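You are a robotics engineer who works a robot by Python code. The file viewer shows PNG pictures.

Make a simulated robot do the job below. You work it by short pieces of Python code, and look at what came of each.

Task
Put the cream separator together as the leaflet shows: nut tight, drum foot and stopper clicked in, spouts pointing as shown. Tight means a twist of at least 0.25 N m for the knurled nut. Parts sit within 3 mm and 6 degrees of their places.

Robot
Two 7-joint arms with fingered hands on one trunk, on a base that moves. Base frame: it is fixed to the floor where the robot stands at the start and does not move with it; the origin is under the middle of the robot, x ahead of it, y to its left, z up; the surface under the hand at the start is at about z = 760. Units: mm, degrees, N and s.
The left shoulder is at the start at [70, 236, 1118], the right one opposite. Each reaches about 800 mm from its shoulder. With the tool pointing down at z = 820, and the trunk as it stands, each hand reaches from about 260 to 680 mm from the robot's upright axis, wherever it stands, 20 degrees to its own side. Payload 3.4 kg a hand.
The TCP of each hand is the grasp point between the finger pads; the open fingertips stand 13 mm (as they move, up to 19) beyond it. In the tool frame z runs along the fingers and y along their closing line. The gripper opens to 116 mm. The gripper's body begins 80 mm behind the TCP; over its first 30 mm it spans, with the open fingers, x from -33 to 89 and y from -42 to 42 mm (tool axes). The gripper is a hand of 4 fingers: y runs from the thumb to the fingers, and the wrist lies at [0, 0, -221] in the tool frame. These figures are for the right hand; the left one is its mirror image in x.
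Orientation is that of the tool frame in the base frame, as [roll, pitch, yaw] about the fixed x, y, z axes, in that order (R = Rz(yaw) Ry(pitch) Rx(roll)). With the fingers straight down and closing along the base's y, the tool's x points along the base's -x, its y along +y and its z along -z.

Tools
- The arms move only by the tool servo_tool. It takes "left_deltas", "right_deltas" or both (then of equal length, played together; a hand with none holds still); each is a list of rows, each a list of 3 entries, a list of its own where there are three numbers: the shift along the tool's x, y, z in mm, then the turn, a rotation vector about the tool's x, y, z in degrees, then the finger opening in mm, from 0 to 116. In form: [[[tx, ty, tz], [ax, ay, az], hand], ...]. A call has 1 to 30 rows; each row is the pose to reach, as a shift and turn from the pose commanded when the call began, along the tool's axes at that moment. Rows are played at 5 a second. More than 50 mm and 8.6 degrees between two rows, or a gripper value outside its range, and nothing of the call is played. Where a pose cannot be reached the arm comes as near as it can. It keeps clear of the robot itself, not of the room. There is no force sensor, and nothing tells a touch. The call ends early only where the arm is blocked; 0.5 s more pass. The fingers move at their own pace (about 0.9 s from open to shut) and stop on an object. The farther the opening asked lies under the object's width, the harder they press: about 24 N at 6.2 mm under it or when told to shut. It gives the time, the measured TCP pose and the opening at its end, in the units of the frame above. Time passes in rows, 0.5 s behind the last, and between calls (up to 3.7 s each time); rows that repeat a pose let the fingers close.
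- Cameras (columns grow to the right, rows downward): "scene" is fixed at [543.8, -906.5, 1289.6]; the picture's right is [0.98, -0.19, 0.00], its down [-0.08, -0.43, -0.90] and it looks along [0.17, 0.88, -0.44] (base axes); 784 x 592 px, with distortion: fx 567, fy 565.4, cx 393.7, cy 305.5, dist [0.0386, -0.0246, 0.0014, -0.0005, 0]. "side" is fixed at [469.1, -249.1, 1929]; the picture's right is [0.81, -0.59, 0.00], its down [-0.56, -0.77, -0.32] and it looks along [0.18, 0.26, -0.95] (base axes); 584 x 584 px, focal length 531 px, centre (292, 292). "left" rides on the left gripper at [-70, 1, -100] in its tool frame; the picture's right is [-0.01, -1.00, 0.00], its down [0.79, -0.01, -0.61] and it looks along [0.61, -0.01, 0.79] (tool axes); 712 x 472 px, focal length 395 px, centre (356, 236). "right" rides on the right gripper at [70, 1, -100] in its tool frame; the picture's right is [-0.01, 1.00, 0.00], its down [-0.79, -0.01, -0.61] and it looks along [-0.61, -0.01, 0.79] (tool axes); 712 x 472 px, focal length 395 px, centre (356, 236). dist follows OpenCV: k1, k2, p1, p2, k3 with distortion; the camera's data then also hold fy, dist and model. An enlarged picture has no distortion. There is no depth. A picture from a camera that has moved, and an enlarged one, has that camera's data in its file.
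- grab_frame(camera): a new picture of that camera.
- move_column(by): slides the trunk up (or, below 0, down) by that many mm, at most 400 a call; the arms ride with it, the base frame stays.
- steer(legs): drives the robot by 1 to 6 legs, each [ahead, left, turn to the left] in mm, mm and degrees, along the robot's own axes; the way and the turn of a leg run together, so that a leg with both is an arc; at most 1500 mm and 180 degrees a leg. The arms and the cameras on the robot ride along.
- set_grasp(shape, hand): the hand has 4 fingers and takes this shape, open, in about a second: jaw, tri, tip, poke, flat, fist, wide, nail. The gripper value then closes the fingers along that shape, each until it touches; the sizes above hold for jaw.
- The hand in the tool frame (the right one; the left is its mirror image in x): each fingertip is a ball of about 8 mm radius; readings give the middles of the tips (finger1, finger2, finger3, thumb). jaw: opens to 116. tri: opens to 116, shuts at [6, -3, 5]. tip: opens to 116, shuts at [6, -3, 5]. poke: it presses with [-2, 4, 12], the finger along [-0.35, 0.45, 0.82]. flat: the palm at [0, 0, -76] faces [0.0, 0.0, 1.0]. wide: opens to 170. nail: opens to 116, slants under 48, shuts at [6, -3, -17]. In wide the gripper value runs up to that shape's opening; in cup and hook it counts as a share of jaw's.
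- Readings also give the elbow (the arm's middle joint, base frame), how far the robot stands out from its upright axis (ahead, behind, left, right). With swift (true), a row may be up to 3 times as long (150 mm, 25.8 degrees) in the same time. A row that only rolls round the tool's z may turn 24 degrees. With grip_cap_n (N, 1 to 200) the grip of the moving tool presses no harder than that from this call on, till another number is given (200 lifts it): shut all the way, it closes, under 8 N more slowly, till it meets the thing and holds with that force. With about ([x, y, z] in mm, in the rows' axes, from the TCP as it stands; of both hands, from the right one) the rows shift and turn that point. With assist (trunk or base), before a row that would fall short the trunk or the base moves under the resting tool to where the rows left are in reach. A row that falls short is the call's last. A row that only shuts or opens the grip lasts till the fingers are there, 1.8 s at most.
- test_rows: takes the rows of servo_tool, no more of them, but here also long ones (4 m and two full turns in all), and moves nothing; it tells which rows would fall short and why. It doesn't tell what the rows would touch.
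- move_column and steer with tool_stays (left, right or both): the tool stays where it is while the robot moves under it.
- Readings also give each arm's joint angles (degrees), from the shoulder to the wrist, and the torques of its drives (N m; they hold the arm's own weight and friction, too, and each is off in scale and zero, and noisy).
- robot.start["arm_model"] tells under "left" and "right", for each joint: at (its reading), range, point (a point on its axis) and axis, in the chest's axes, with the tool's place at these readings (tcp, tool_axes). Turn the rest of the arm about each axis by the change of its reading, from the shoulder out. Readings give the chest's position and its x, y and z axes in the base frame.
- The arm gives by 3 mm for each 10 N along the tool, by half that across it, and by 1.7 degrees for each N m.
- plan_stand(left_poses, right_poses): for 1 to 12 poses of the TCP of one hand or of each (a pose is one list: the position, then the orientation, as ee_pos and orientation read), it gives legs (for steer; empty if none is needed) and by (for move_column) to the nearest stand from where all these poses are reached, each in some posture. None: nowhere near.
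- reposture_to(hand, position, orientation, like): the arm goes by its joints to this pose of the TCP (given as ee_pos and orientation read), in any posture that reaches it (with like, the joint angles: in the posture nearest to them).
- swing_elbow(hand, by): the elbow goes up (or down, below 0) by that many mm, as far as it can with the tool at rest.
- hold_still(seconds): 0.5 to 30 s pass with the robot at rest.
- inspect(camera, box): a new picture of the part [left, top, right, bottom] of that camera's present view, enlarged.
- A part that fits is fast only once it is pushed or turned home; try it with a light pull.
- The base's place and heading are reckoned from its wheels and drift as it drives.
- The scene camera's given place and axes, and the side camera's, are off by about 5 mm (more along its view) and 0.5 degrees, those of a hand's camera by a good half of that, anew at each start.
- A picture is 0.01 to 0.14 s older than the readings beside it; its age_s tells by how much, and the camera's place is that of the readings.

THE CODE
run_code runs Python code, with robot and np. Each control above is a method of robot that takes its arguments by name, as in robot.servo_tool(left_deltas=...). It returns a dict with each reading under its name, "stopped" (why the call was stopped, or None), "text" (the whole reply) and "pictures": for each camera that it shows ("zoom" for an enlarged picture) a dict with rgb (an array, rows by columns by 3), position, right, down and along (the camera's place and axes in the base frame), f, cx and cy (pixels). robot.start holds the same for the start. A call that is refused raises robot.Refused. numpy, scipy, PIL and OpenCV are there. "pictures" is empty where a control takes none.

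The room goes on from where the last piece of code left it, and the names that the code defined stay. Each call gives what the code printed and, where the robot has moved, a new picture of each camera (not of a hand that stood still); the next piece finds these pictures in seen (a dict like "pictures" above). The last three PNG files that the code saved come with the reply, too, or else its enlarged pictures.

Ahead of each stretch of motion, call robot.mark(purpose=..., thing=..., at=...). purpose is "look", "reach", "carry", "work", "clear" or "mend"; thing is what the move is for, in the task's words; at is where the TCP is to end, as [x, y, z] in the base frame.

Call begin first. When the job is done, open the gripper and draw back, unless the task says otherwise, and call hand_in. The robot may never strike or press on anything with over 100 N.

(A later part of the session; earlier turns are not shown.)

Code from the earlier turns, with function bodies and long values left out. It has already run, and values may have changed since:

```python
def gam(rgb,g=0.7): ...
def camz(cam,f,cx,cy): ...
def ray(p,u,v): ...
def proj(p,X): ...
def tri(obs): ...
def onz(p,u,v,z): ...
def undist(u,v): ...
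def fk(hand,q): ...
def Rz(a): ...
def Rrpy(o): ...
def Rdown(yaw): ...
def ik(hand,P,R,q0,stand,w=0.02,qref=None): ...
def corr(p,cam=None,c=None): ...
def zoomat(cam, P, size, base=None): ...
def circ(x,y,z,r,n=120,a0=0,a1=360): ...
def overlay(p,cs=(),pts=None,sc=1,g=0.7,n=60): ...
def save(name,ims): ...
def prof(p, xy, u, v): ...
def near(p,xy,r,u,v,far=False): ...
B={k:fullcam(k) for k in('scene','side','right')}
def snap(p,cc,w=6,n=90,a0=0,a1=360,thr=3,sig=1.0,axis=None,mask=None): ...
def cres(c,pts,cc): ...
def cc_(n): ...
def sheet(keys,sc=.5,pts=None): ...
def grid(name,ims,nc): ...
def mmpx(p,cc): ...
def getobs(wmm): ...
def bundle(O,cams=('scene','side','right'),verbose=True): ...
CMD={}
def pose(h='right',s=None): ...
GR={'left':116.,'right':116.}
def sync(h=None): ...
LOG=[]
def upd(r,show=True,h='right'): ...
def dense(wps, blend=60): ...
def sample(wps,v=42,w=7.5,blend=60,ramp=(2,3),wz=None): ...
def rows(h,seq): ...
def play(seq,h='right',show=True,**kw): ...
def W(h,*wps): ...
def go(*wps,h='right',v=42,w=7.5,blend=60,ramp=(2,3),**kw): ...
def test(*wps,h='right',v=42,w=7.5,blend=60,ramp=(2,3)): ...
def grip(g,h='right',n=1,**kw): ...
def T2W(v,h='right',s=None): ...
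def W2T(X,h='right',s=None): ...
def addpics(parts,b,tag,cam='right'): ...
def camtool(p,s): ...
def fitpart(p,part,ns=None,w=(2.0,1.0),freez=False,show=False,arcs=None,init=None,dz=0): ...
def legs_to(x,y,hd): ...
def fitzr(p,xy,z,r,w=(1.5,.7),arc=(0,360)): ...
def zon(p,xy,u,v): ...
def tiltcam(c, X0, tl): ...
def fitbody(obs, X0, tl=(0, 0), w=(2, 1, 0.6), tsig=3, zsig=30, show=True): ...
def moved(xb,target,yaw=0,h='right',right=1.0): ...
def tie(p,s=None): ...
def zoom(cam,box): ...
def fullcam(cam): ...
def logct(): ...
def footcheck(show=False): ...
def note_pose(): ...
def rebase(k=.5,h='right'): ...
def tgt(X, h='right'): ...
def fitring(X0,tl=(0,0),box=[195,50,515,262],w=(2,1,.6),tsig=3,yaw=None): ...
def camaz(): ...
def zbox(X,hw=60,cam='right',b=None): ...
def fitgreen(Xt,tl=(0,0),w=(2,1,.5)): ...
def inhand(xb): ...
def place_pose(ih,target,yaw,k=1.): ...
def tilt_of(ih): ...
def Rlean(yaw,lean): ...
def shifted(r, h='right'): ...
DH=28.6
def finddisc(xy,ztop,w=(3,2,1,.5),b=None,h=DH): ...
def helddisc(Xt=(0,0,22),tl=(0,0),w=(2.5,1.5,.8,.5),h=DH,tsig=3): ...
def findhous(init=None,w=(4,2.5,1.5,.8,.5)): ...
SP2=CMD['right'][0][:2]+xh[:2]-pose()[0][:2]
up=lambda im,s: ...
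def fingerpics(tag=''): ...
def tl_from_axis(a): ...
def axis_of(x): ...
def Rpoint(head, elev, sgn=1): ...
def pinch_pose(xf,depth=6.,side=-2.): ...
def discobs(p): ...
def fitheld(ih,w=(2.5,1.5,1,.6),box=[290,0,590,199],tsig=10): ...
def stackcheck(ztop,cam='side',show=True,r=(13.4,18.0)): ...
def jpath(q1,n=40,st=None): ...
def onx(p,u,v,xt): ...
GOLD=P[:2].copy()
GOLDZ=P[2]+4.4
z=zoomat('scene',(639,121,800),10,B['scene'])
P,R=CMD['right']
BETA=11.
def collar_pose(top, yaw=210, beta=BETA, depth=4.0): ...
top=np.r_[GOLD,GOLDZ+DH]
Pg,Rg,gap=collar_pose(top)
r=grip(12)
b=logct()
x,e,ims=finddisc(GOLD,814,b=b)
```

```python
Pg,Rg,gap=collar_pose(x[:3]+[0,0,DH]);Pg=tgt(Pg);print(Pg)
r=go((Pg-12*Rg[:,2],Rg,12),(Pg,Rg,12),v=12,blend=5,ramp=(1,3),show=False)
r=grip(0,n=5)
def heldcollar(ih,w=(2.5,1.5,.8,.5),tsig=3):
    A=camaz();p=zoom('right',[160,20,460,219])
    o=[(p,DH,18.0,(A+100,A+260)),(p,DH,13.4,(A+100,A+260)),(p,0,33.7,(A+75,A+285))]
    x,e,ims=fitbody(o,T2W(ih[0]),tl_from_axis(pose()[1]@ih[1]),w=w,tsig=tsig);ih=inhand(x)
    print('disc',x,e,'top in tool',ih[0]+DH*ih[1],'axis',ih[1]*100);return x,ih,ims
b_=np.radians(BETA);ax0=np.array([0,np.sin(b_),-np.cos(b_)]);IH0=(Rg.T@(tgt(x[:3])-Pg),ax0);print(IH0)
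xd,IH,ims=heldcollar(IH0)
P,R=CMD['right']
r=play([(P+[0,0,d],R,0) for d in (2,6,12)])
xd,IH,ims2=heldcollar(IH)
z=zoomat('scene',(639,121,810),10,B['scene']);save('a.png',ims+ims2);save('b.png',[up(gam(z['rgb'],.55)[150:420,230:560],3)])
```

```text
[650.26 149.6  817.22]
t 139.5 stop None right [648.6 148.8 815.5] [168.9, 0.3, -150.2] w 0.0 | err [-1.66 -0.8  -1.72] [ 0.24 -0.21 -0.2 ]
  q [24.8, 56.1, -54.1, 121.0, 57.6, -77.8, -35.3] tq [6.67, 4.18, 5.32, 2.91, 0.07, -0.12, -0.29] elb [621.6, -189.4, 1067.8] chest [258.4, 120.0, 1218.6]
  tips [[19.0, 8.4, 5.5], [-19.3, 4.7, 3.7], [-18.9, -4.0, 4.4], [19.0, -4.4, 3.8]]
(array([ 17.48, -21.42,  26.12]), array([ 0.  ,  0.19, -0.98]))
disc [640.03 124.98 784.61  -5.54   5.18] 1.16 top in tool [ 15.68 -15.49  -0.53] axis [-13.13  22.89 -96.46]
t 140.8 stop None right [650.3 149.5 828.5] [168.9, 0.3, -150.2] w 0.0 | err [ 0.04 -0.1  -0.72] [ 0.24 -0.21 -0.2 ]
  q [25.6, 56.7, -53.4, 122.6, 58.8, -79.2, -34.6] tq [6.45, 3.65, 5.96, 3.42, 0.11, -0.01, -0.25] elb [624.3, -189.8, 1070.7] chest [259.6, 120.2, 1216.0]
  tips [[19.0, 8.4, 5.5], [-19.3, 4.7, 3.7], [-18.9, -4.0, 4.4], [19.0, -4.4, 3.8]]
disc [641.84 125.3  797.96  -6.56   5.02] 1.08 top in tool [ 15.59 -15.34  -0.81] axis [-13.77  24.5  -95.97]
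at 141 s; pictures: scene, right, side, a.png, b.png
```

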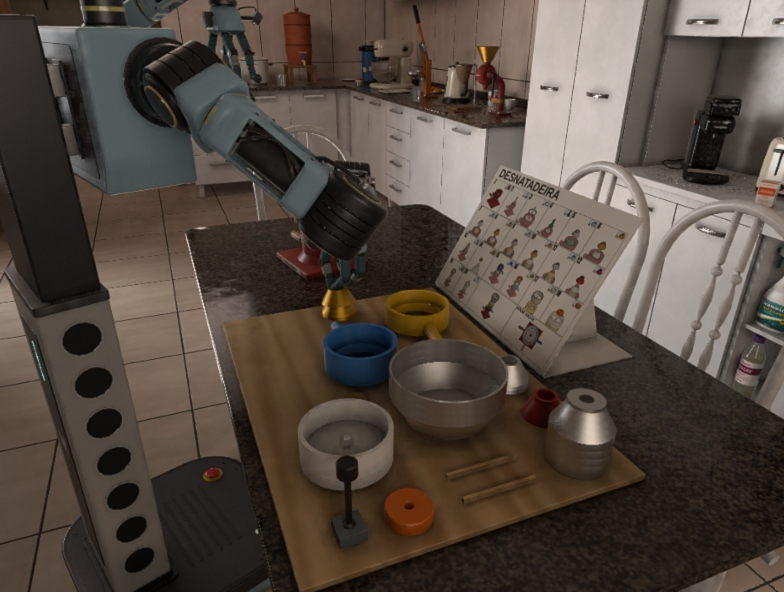

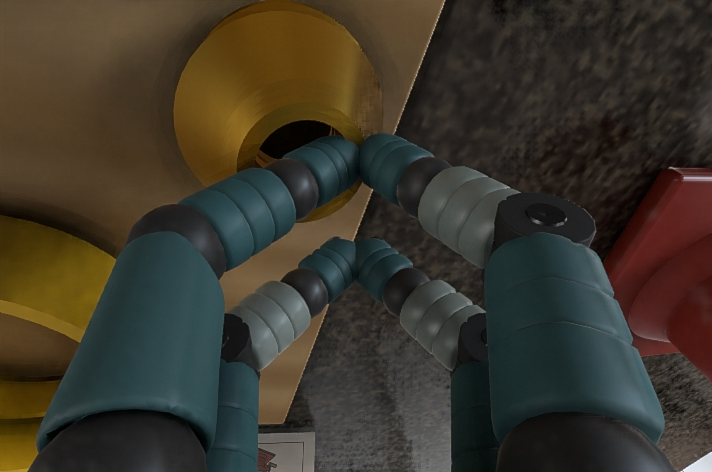

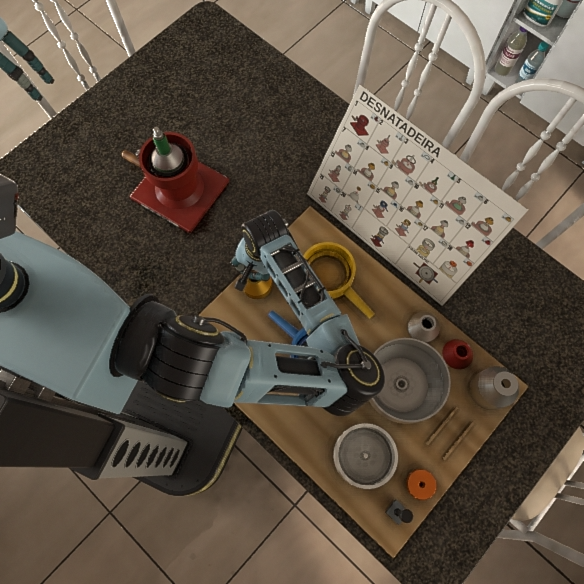

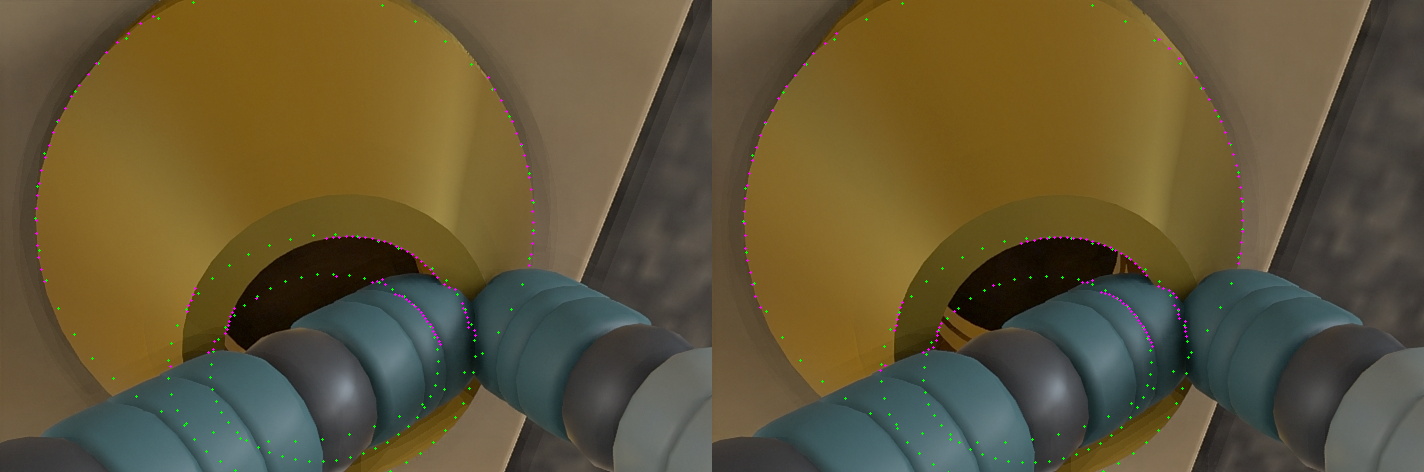

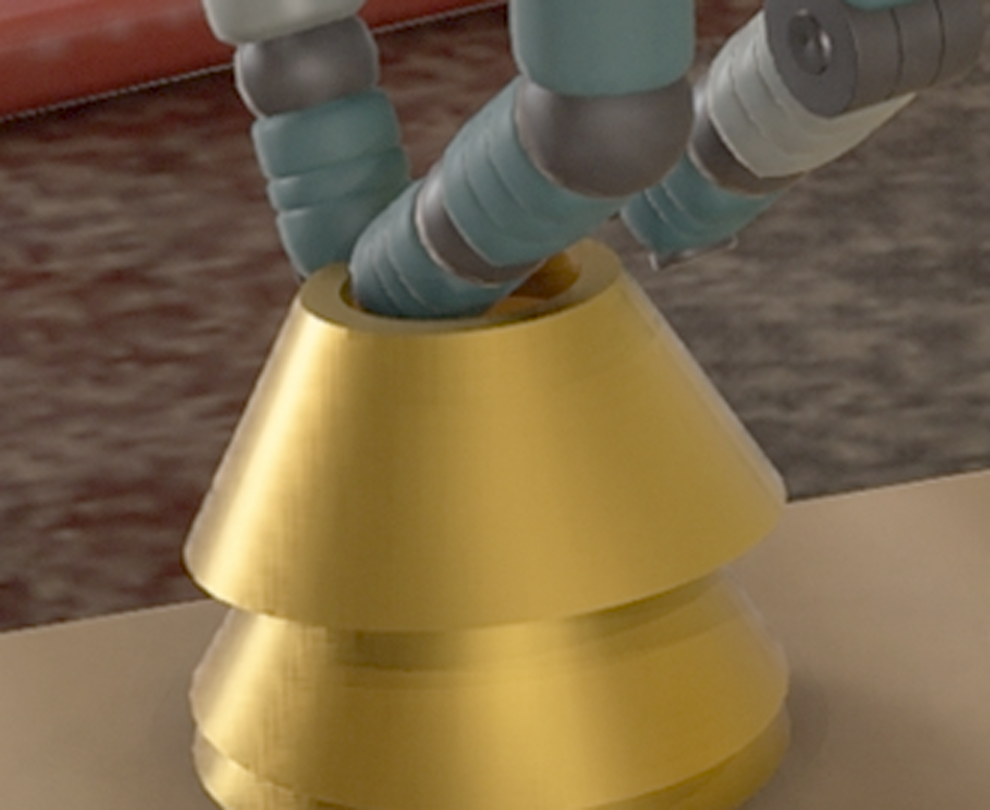

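```python
def heldcollar(ih,w=(1.6,1,.6,.4),tsig=2,verbose=True):
    A=camaz();p=zoom('right',[130,0,470,225])
    o=[(p,DH,18.0,(A+135,A+265)),(p,DH,13.4,(A+145,A+255)),(p,0,33.7,(A+100,A+160)),(p,0,33.7,(A+200,A+290))]
    x,e,ims=fitbody(o,T2W(ih[0]),tl_from_axis(pose()[1]@ih[1]),w=w,tsig=tsig);ih=inhand(x)
    if verbose: print('disc',x,e,'top in tool',ih[0]+DH*ih[1],'axis',ih[1]*100)
    return x,ih,ims
ax1=np.array([0,.23,-.973]);IH0=(np.array([19.,-15,-1.8])-DH*ax1,ax1)
xd,IH,ims=heldcollar(IH0)
P,R=CMD['right']
r=play([(P+[0,0,d],R,0) for d in (5,12,18,21)])
xd,IH,ims2=heldcollar(IH);save('a.png',ims+ims2)
```

```text
disc [641.52 125.51 799.06  -5.9   -2.99] 0.34 top in tool [ 19.37 -13.1   -1.62] axis [ -1.12  30.42 -95.26]
t 142.2 stop None right [649.3 149.5 849.2] [168.9, 0.3, -150.2] w 0.0 | err [-0.96 -0.1  -1.02] [ 0.24 -0.21 -0.2 ]
  q [27.1, 57.6, -51.8, 125.0, 61.1, -81.7, -33.5] tq [6.93, 3.94, 5.79, 3.1, 0.11, 0.03, -0.27] elb [629.0, -189.5, 1078.9] chest [259.6, 120.2, 1216.0]
  tips [[19.0, 8.4, 5.5], [-19.3, 4.7, 3.7], [-18.9, -4.0, 4.4], [19.0, -4.4, 3.8]]
disc [640.57 125.47 819.71  -5.91  -3.03] 0.29 top in tool [ 19.37 -13.15  -1.59] axis [ -1.06  30.47 -95.24]
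at 142 s; pictures: scene, right, side, a.png
```

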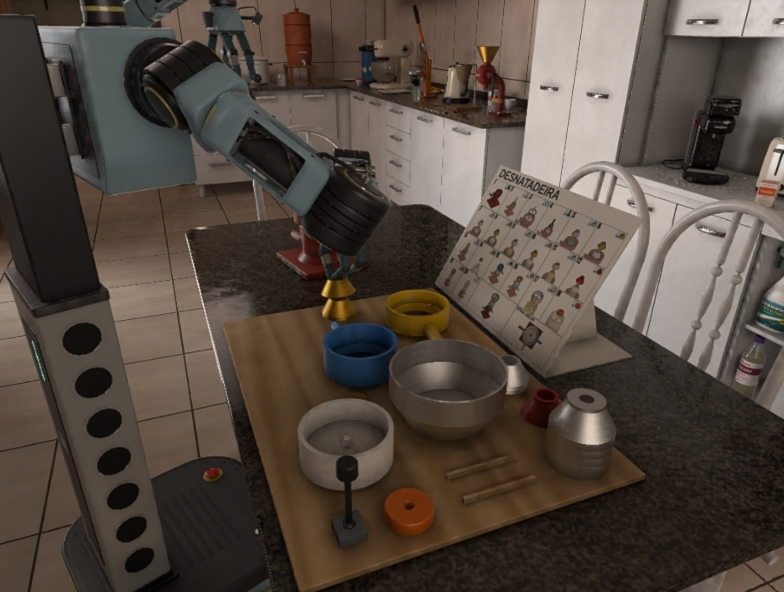

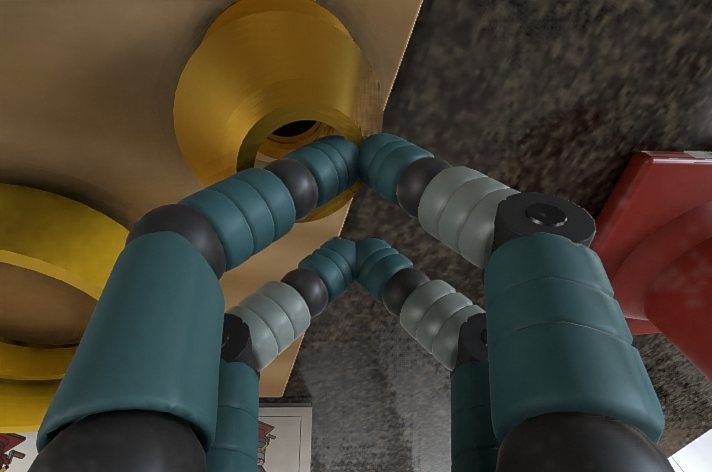

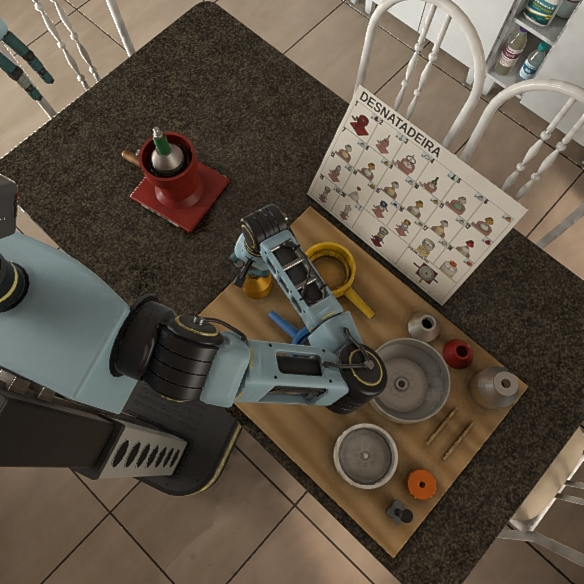

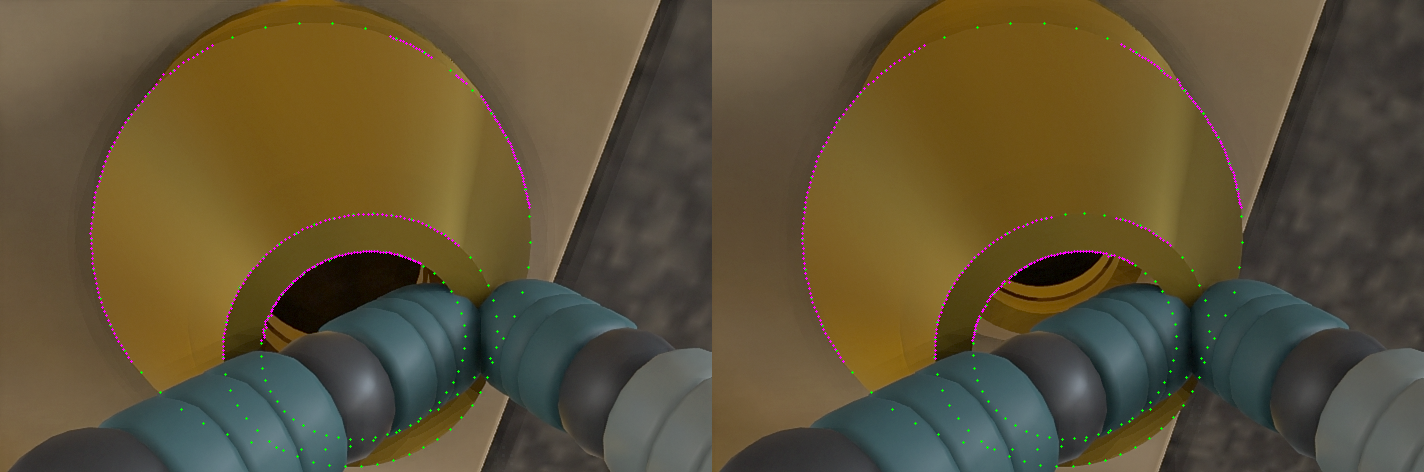

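```python
rebase(.3)
robot.mark(purpose='carry',thing='gold disc 1',at=[638,467,1024])
def carry_disc(IH,via,v=32,ztop=1023.5):
    Pe,Re=place_pose(IH,[*SP2,ztop-DH],210)
    wp=list(via)+[(Pe+[-2,-45,30],Re,0),(Pe+[0,0,28],Re,0),(Pe,Re,0)]
    return go(*wp,v=v,blend=[70]*len(via)+[30,10],ramp=(3,4))
P,R=CMD['right']
r=carry_disc(IH,[((650,200,950),R,0)]);note_pose()
xd,IH2,ims=heldcollar(IH)
def findhous2(w=(3,2,1,.6)):
    A=camaz();ph=zoom('right',[130,0,500,245]);x,e,ims=fitbody([(ph,910.2,55.68,(A+40,A+150)),(ph,910.2,61.79,(A+40,A+150)),(ph,910.2,61.79,(A+225,A+300))],[*(SP2+(pose()[0]-CMD['right'][0])[:2]),0],w=w,tsig=.02,zsig=1);print('housing',x,e);return x,ims
z=zoomat('scene',(630,441,1000),10,B['scene']);z2=zoomat('side',(630,441,1000),10,B['side']);save('a.png',ims);save('b.png',[gam(z['rgb']),gam(z2['rgb'])])
```

```text
t 146.9 stop None right [ 638.3  467.7 1025.4] [162.9, 0.6, -150.0] w 0.0 | err [-0.47  0.14 -0.73] [-0.31 -0.18  0.09]
  q [72.1, -2.6, -59.0, 67.7, 67.4, -94.9, -28.0] tq [13.28, -1.69, 5.8, 2.51, 0.27, 0.01, -0.28] elb [645.4, 116.4, 1149.9] chest [259.3, 120.8, 1216.0]
  tips [[19.2, 3.7, 2.7], [-19.3, 4.7, 3.7], [-18.9, -4.0, 4.4], [18.3, -3.1, 2.9]]
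disc [627.94 447.01 995.49  -0.83  -0.42] 1.13 top in tool [ 19.31 -12.06  -2.55] axis [ -1.13  30.94 -95.09]
at 147 s; pictures: scene, right, side, a.png, b.png
```

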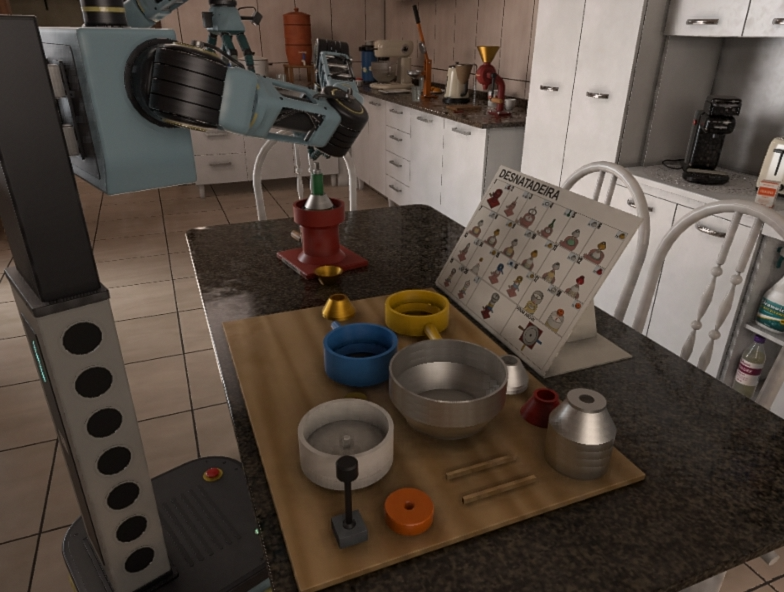

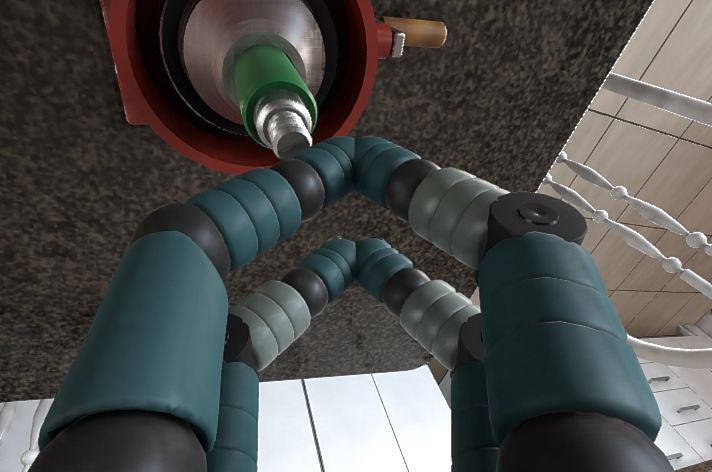

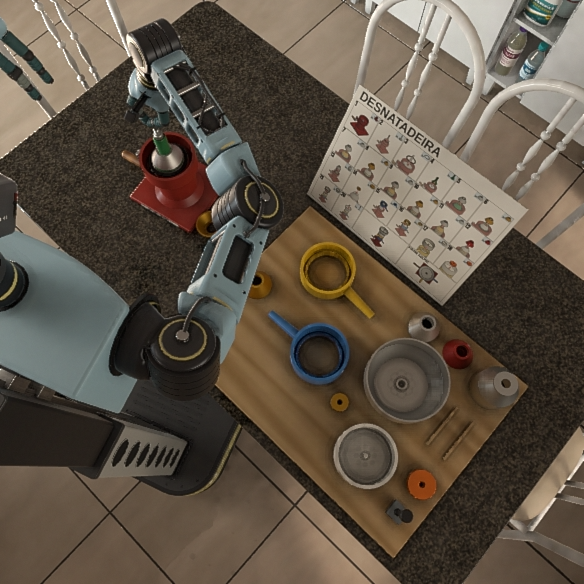

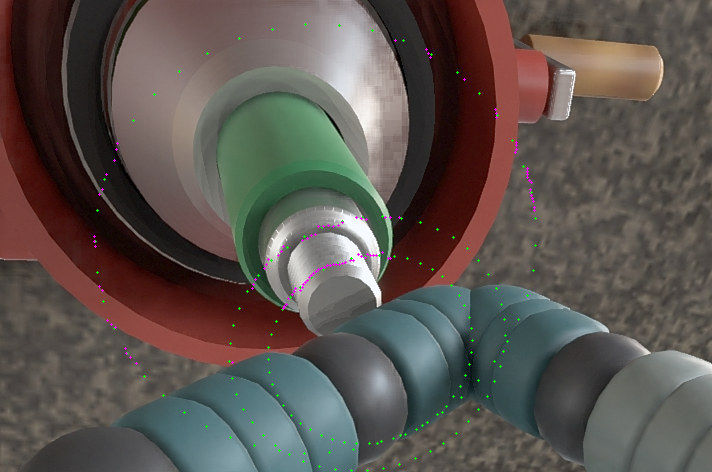

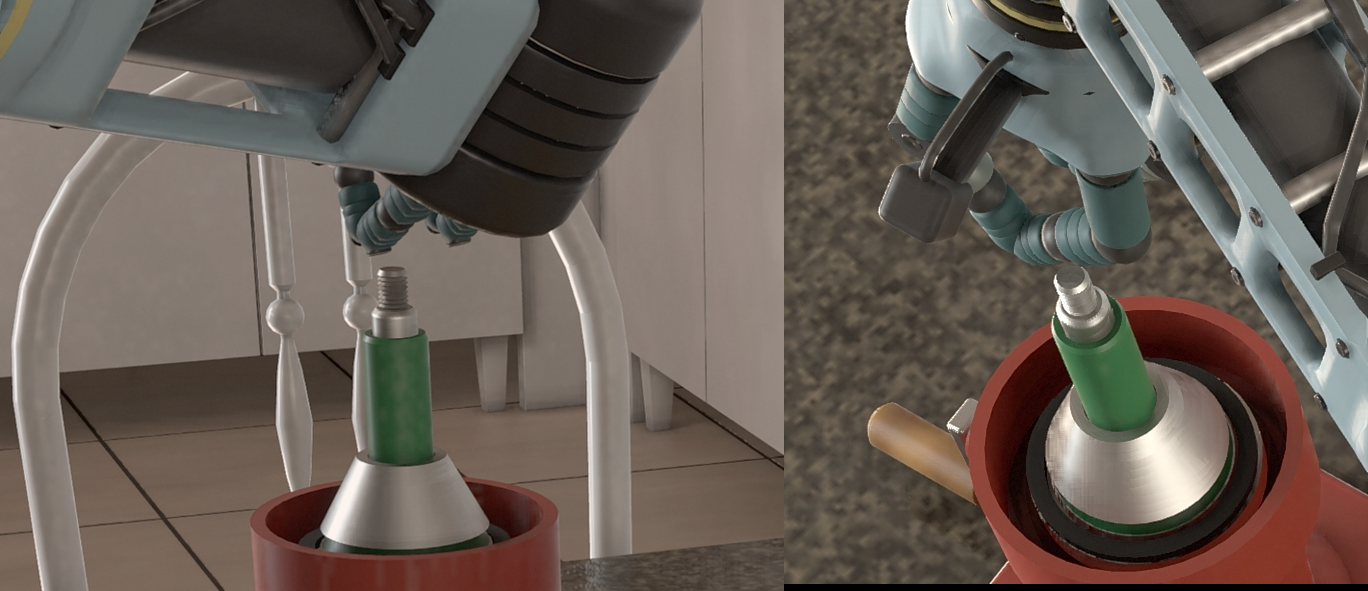

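```python
import inspect as _i
B={c:fullcam(c) for c in ['scene','side','right','left']}
a=zoom('scene',[270,220,400,318]); b=zoom('side',[155,175,255,275])
from PIL import Image
Image.fromarray(a['rgb']).save('a.png');Image.fromarray(b['rgb']).save('b.png');Image.fromarray(B['scene']['rgb']).save('c.png')
print(pose(),CMD['right'])
```

```text
(array([ 638.3,  467.7, 1025.4]), array([[-0.87, -0.48, -0.14],
       [-0.5 ,  0.83,  0.26],
       [-0.01,  0.29, -0.96]])) (array([ 638.77,  467.56, 1026.13]), array([[-0.87, -0.48, -0.14],
       [-0.5 ,  0.83,  0.26],
       [-0.01,  0.3 , -0.95]]))
at 147 s; pictures: a.png, b.png, c.png
```

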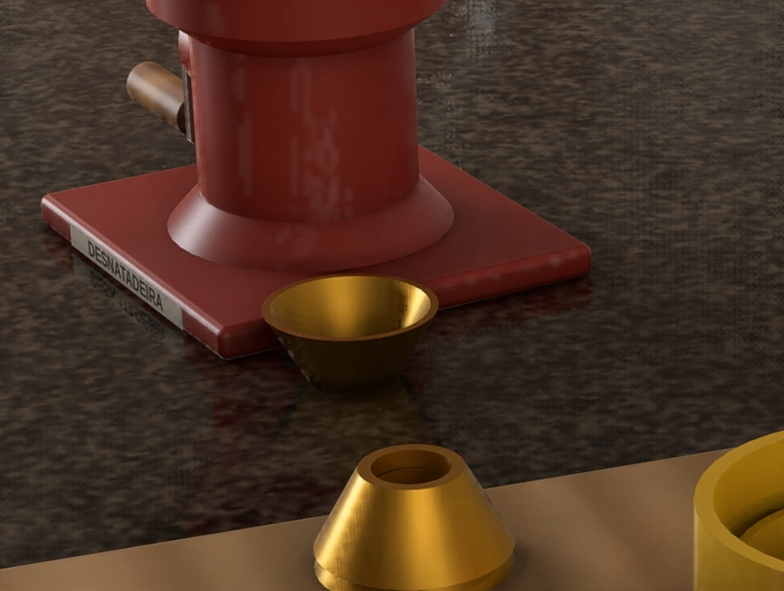

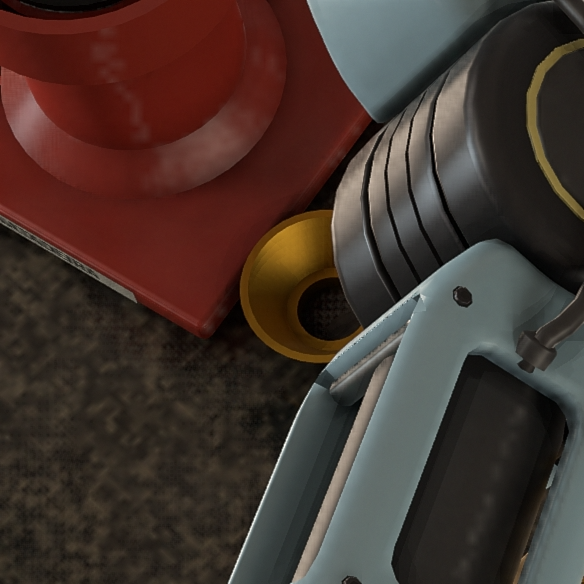

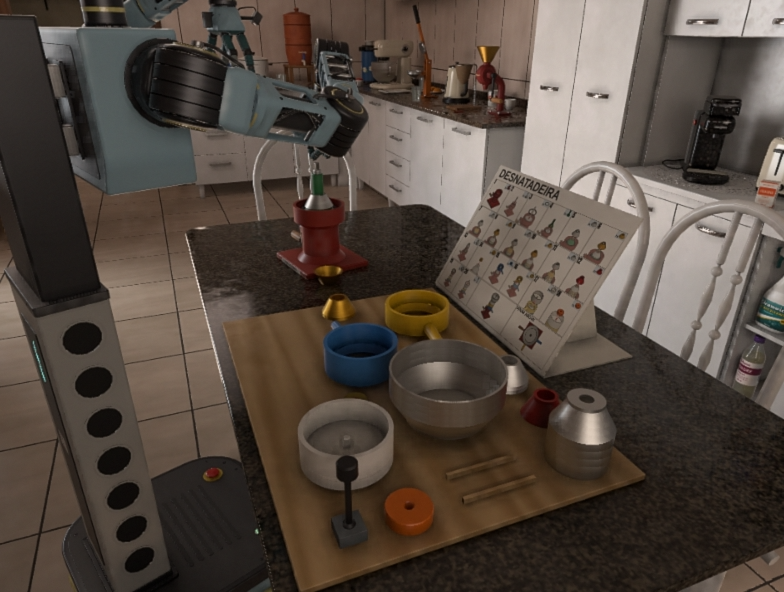

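```python
print(len(LOG)); print(LOG[-1].keys())
np.set_printoptions(precision=1,suppress=True,linewidth=200)
for L in LOG:
    try:
        P=np.array(L['right_ee_pos']);R=Rrpy(L['right_orientation'])
        tp=L['right_fingertips']
        if isinstance(tp,dict): T=np.array(list(tp.values()))
        else: T=np.array(tp)
        Tt=(T-P)@R if np.abs(T).max()>200 else T
        print(L['time_s'],P,np.array(L['right_orientation']),'w',L['right_grip_width'],Tt.ravel())
    except Exception as e: print('x',e)
print(robot.start['text'][:3000] if 'text' in robot.start else robot.start.keys())
```

```text
18.4  37.3   5.  -19.3 -36.    5.4  19.  -35.8   4.5]
36.7 [627.4 445.9 934.4] [-179.8   -0.1 -150.1] w 55.7 [ 19.   36.    4.3 -18.4  37.3   5.  -19.3 -36.    5.4  19.  -35.8   4.5]
37.7 [627.3 446.  934.5] [-179.8   -0.1 -150.2] w 82.0 [ 18.9  49.3   4.8 -19.5  49.    5.  -19.3 -48.6   5.1  19.1 -49.2   4.5]
43.5 [ 577.4 -203.5  901.1] [-179.8   -0.1 -179.8] w 50.8 [ 19.2  32.7   4.1 -19.2  33.    4.1 -19.8 -32.9   4.2  17.5 -33.6   5.5]
45.0 [ 577.2 -206.8  838.1] [-180.     0.2  179.8] w 42.6 [ 19.7  29.    3.6 -19.3  29.4   3.5 -18.7 -29.6   4.4  17.6 -29.4   5.3]
46.7 [ 577.1 -206.8  838. ] [-180.     0.2  179.8] w 20.7 [ 19.1  21.4   5.1 -18.6  10.1   3.8 -18.1 -20.9   2.9  17.5 -20.3   5.1]
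48.4 [ 577.3 -205.6  859. ] [-180.     0.1  179.8] w 12.2 [ 19.3  18.4   5.2 -18.8   2.7   3.9 -19.1  -6.6   4.3  17.7 -17.    4.9]
50.7 [ 577.2 -204.7  838.7] [-180.     0.2  179.8] w 38.7 [ 19.5  27.4   4.7 -19.3  27.1   5.4 -19.4 -27.3   5.   17.6 -27.2   3.8]
52.2 [ 577.4 -204.8  838.5] [-180.     0.2  179.8] w 16.7 [ 18.9  20.1   4.8 -19.5   8.4   5.  -18.2  -5.9   4.2  18.3 -20.7   4.4]
53.1 [ 577.2 -204.8  838.5] [-180.     0.2  179.8] w 14.8 [ 19.   16.8   3.9 -19.2   6.5   4.  -19.1  -4.1   4.7  17.4 -16.6   2.7]
59.2 [ 643.3  457.2 1084.6] [ 178.8    0.1 -150.2] w 14.5 [ 19.   16.8   3.9 -19.2   6.5   4.  -19.1  -4.1   4.7  19.1 -17.2   2.9]
61.3 [ 645.2  457.4 1024.5] [ 178.5    0.2 -150.3] w 14.5 [ 19.2  15.9   4.2 -19.2   6.5   4.  -19.1  -4.1   4.7  17.8 -17.5   3.2]
63.1 [644.4 456.3 967. ] [ 178.9    0.7 -149.7] w 14.5 [ 19.7  17.4   4.2 -19.2   6.5   4.  -19.1  -4.1   4.7  17.5 -16.6   2.9]
64.3 [646.1 455.4 965. ] [ 178.9    0.7 -149.7] w 60.0 [ 18.9  39.2   5.8 -18.7  36.3   4.8 -19.  -37.    4.8  18.6 -37.6   5. ]
69.0 [751.6 -50.6 933.9] [ 179.9   -0.1 -150.2] w 65.0 [ 18.8  39.9   4.4 -18.7  41.    4.6 -19.2 -40.    4.5  17.2 -41.6   5.2]
70.7 [ 884.9 -169.1  937.1] [-179.9    0.1 -150.1] w 65.0 [ 18.8  39.9   4.4 -18.7  41.    4.6 -19.2 -40.    4.5  17.2 -41.6   5.2]
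70.7 [ 884.9 -169.1  937.1] [-179.9    0.1 -150.1] w 65.0 [ 18.8  39.9   4.4 -18.7  41.    4.6 -19.2 -40.    4.5  17.2 -41.6   5.2]
72.1 [ 886.5 -172.   870.6] [ 179.9    0.1 -150.1] w 65.0 [ 18.8  39.9   4.4 -18.7  41.    4.6 -19.2 -40.    4.5  17.2 -41.6   5.2]
72.1 [ 886.5 -172.   870.6] [ 179.9    0.1 -150.1] w 65.0 [ 18.8  39.9   4.4 -18.7  41.    4.6 -19.2 -40.    4.5  17.2 -41.6   5.2]
73.6 [ 888.4 -172.6  814.9] [ 179.9    0.1 -150.1] w 53.7 [ 18.5  35.3   4.4 -18.6  35.7   4.7 -19.3 -35.2   5.2  18.7 -35.4   2.8]
75.5 [ 887.4 -172.4  815. ] [ 179.9    0.2 -150.1] w 31.3 [ 19.1  22.5   4.4 -18.9  21.9   3.2 -19.2 -23.1   4.4  18.8 -21.9   4. ]
76.8 [ 888.  -173.   834.5] [ 179.9    0.1 -150.1] w 14.3 [ 18.7  13.3   4.4 -18.5  13.1   4.3 -18.9 -12.9   4.4  19.1 -14.6   3.9]
79.4 [ 887.7 -173.7  795.4] [ 179.8    0.1 -150.1] w 69.7 [ 18.8  41.5   4.7 -18.8  43.    5.7 -19.  -42.7   5.1  19.2 -42.9   5.3]
81.0 [ 888.6 -174.   795.9] [ 179.9    0.1 -150.1] w 52.8 [ 18.   34.2   5.4 -18.8  34.5   5.1 -20.4 -34.6   4.9  19.3 -34.1   5.1]
82.1 [ 887.5 -173.3  815.7] [ 179.9    0.1 -150.1] w 52.8 [ 18.   34.2   5.4 -18.8  34.5   5.1 -20.4 -34.6   4.9  19.3 -34.1   5.1]
88.0 [ 628.4  447.1 1025.3] [-180.     0.1 -150.1] w 0.0 [ 19.    5.6   5.9 -18.6   5.2   4.2 -19.4  -5.6   4.8  19.4  -6.2   4.8]
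88.9 [ 628.4  447.  1025.3] [-180.     0.1 -150.1] w 114.3 [ 19.1  60.4   6.5 -18.9  61.9   6.1 -18.6 -61.8   5.5  19.5 -61.7   5.9]
93.6 [721.2 229.8 999.8] [-179.8    0.   108. ] w 61.9 [ 19.8  39.3  -4.3 -18.5  38.7  -4.  -19.2 -39.3  -3.6  19.1 -38.7  -4.8]
94.5 [721.7 229.4 999.4] [-179.8   -0.1  108. ] w 113.3 [ 18.2  61.    4.7 -18.7  63.1   5.4 -19.4 -61.6   5.8  20.  -65.    5.2]
99.4 [805.5  59.9 868.8] [-150.1   -0.2 -149.8] w 13.8 [ 18.9  15.4   4.5 -18.   14.6   5.  -18.4 -14.9   3.3  19.  -15.2   5. ]
101.3 [818.5  40.6 828.4] [-151.4    0.  -146.9] w 10.9 [ 18.5  13.9   5.  -19.   12.6   4.9 -19.3 -12.5   4.1  19.  -12.9   4.9]
102.5 [818.5  40.6 828.2] [-151.4    0.  -146.9] w 0.0 [ 18.9   7.    4.2 -18.9   3.4   3.9 -19.6  -5.4   3.7  19.   -4.6   3.7]
104.4 [810.6  51.9 903.4] [-151.4    0.  -147. ] w 0.0 [ 18.9   7.    4.2 -18.9   3.4   3.9 -19.1  -5.8   2.8  19.   -4.6   3.7]
111.3 [ 604.2  408.6 1053.4] [-58.1   0.1  -4.9] w 0.0 [ 18.6   6.6   4.2 -18.9   3.4   3.9 -19.1  -5.8   2.8  18.7  -5.8   4.5]
113.3 [604.2 408.6 994.9] [-54.5   0.1  -4.8] w 0.0 [ 18.6   6.6   4.2 -18.9   3.4   3.9 -19.1  -5.8   2.8  18.7  -5.8   4.5]
115.7 [ 600.8  362.3 1003.3] [-54.1   0.2  -4.7] w 16.3 [ 19.   16.1   3.6 -20.4  16.2   3.8 -18.5 -16.    5.1  18.8 -15.9   5.2]
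121.6 [641.9 125.4 850.2] [ 180.     0.2 -150.1] w 57.1 [ 19.1  36.6   4.2 -18.3  36.5   4.7 -19.8 -37.8   4.4  18.5 -37.2   5.2]
122.5 [642.  125.5 850.2] [ 180.     0.2 -150.1] w 114.8 [ 19.4  65.2   5.1 -19.1  65.    4.6 -19.  -65.1   4.3  19.6 -65.1   4.4]
124.2 [641.6 126.9 834.1] [ 180.     0.2 -150.1] w 49.6 [ 19.2  27.5 -11.7 -18.7  28.2 -12.  -19.3 -29.5 -12.1  19.4 -27.8 -13.7]
125.7 [640.1 126.1 781.4] [ 180.     0.2 -150.1] w 57.0 [ 19.1  36.1  -7.5 -19.7  35.7  -8.1 -19.6 -35.4  -8.2  18.8 -35.5  -8.7]
126.8 [641.4 126.2 781.9] [ 180.     0.2 -150.1] w 50.5 [ 18.9  30.3 -13.  -19.5  30.3 -11.1 -18.6 -29.7 -12.1  18.6 -28.9 -11.7]
127.5 [641.  125.9 781.4] [-180.     0.4 -150.2] w 50.6 [ 18.9  30.3 -13.  -19.5  30.3 -11.1 -18.6 -29.7 -12.1  18.6 -28.9 -11.7]
128.6 [642.1 126.  780.6] [ 179.9    0.3 -150.1] w 54.0 [ 18.6  32.7 -10.4 -18.6  32.2 -10.7 -19.5 -33.   -9.8  18.7 -33.2  -9.2]
129.5 [641.9 126.1 780.3] [ 179.9    0.2 -150.1] w 52.6 [ 19.4  32.4  -9.8 -18.5  31.8 -10.4 -18.6 -31.6  -9.9  19.1 -32.1 -10.9]
131.0 [641.  126.5 792.9] [ 179.9    0.2 -150.1] w 43.5 [ 19.9  23.5 -15.  -19.3  25.2 -14.4 -18.7 -24.2 -15.3  19.9 -25.7 -14.6]
132.9 [643.4 126.4 839.3] [ 179.9    0.3 -150.1] w 60.0 [ 18.8  38.3  -5.9 -18.5  38.   -5.6 -18.8 -39.3  -6.5  18.6 -38.   -7. ]
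133.8 [643.4 126.6 839.3] [ 179.9    0.2 -150.1] w 114.3 [ 19.3  64.5   5.3 -19.   63.2   4.6 -19.  -64.4   5.4  18.1 -63.4   5. ]
135.5 [653.6 143.3 848.2] [ 169.4    0.1 -150.1] w 19.9 [ 19.1  19.9   5.8 -19.6  21.3   5.4 -18.6 -19.4   4.8  18.5 -17.5   5.3]
136.5 [653.6 143.3 848.3] [ 169.5    0.1 -150.1] w 11.6 [ 19.3  13.1   5.1 -19.1  14.7   3.5 -19.8 -13.2   5.   19.2 -13.2   5.2]
138.0 [649.  149.  815.7] [ 168.9    0.3 -150.2] w 11.5 [ 19.3  13.1   5.1 -19.1  14.7   3.5 -19.8 -13.2   5.   19.2 -13.2   5.2]
139.5 [648.6 148.8 815.5] [ 168.9    0.3 -150.2] w 0.0 [ 19.    8.4   5.5 -19.3   4.7   3.7 -18.9  -4.    4.4  19.   -4.4   3.8]
140.8 [650.3 149.5 828.5] [ 168.9    0.3 -150.2] w 0.0 [ 19.    8.4   5.5 -19.3   4.7   3.7 -18.9  -4.    4.4  19.   -4.4   3.8]
142.2 [649.3 149.5 849.2] [ 168.9    0.3 -150.2] w 0.0 [ 19.    8.4   5.5 -19.3   4.7   3.7 -18.9  -4.    4.4  19.   -4.4   3.8]
146.9 [ 638.3  467.7 1025.4] [ 162.9    0.6 -150. ] w 0.0 [ 19.2   3.7   2.7 -19.3   4.7   3.7 -18.9  -4.    4.4  18.3  -3.1   2.9]
time_s: 0.0
left_ee_pos: [384.1, 269.0, 1097.1]
left_orientation: [-179.9, -0.1, 180.0]
left_grip_width: 115.9
left_shape: jaw
left_fingertips: [[-19.4, 66.1, 5.0], [19.1, 66.2, 5.1], [19.2, -66.7, 5.6], [-18.4, -66.3, 4.7]]
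left_joint angles: [112.8, 64.1, -78.3, 111.6, 112.8, -115.2, 143.8]
left_joint torques: [8.06, -2.18, 4.99, -1.01, -0.02, 0.01, 0.0]
left_elbow: [203.3, 470.4, 1182.8]
right_ee_pos: [462.6, -105.4, 1094.5]
right_orientation: [180.0, -0.1, -180.0]
right_grip_width: 115.6
right_shape: jaw
right_fingertips: [[18.7, 66.3, 5.2], [-18.6, 65.6, 5.2], [-18.9, -65.5, 5.1], [19.3, -65.7, 4.6]]
right_joint angles: [102.5, 27.7, -70.6, 87.7, 101.1, -115.2, -25.6]
right_joint torques: [12.17, -1.12, 6.64, -0.74, 0.01, -0.18, -0.28]
right_elbow: [315.6, -339.9, 1185.1]
trunk travel left (down, up): [-625.0, 315.0]
robot x, y, heading: [-2.8, -0.3, 0.3]
stands out: [510.0, 263.0, 539.0, 411.0]
chest position: [4.0, 2.5, 1118.6]
chest axes: [[1.0, 0.0, -0.0027], [0.0, 1.0, -0.0007], [0.0027, 0.0007, 1.0]]
at 147 s; pictures: none, as the robot has not moved
```

```python
a=zoomat('scene',T2W([0,0,-30]),70,B['scene']); 
Pl=pose('left')[0]; b=zoomat('scene',Pl+[0,0,40],90,B['scene'])
save('a.png',[gam(a['rgb']),gam(b['rgb'])]); save('b.png',[gam(B['right']['rgb']),gam(B['left']['rgb'])])
print(pose('left'))
```

```text
(array([ 450. ,  545.6, 1197.6]), array([[-0.9, -0.5, -0. ],
       [-0.5,  0.9, -0. ],
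       [ 0. , -0. , -1. ]]))
at 147 s; pictures: a.png, b.png
```

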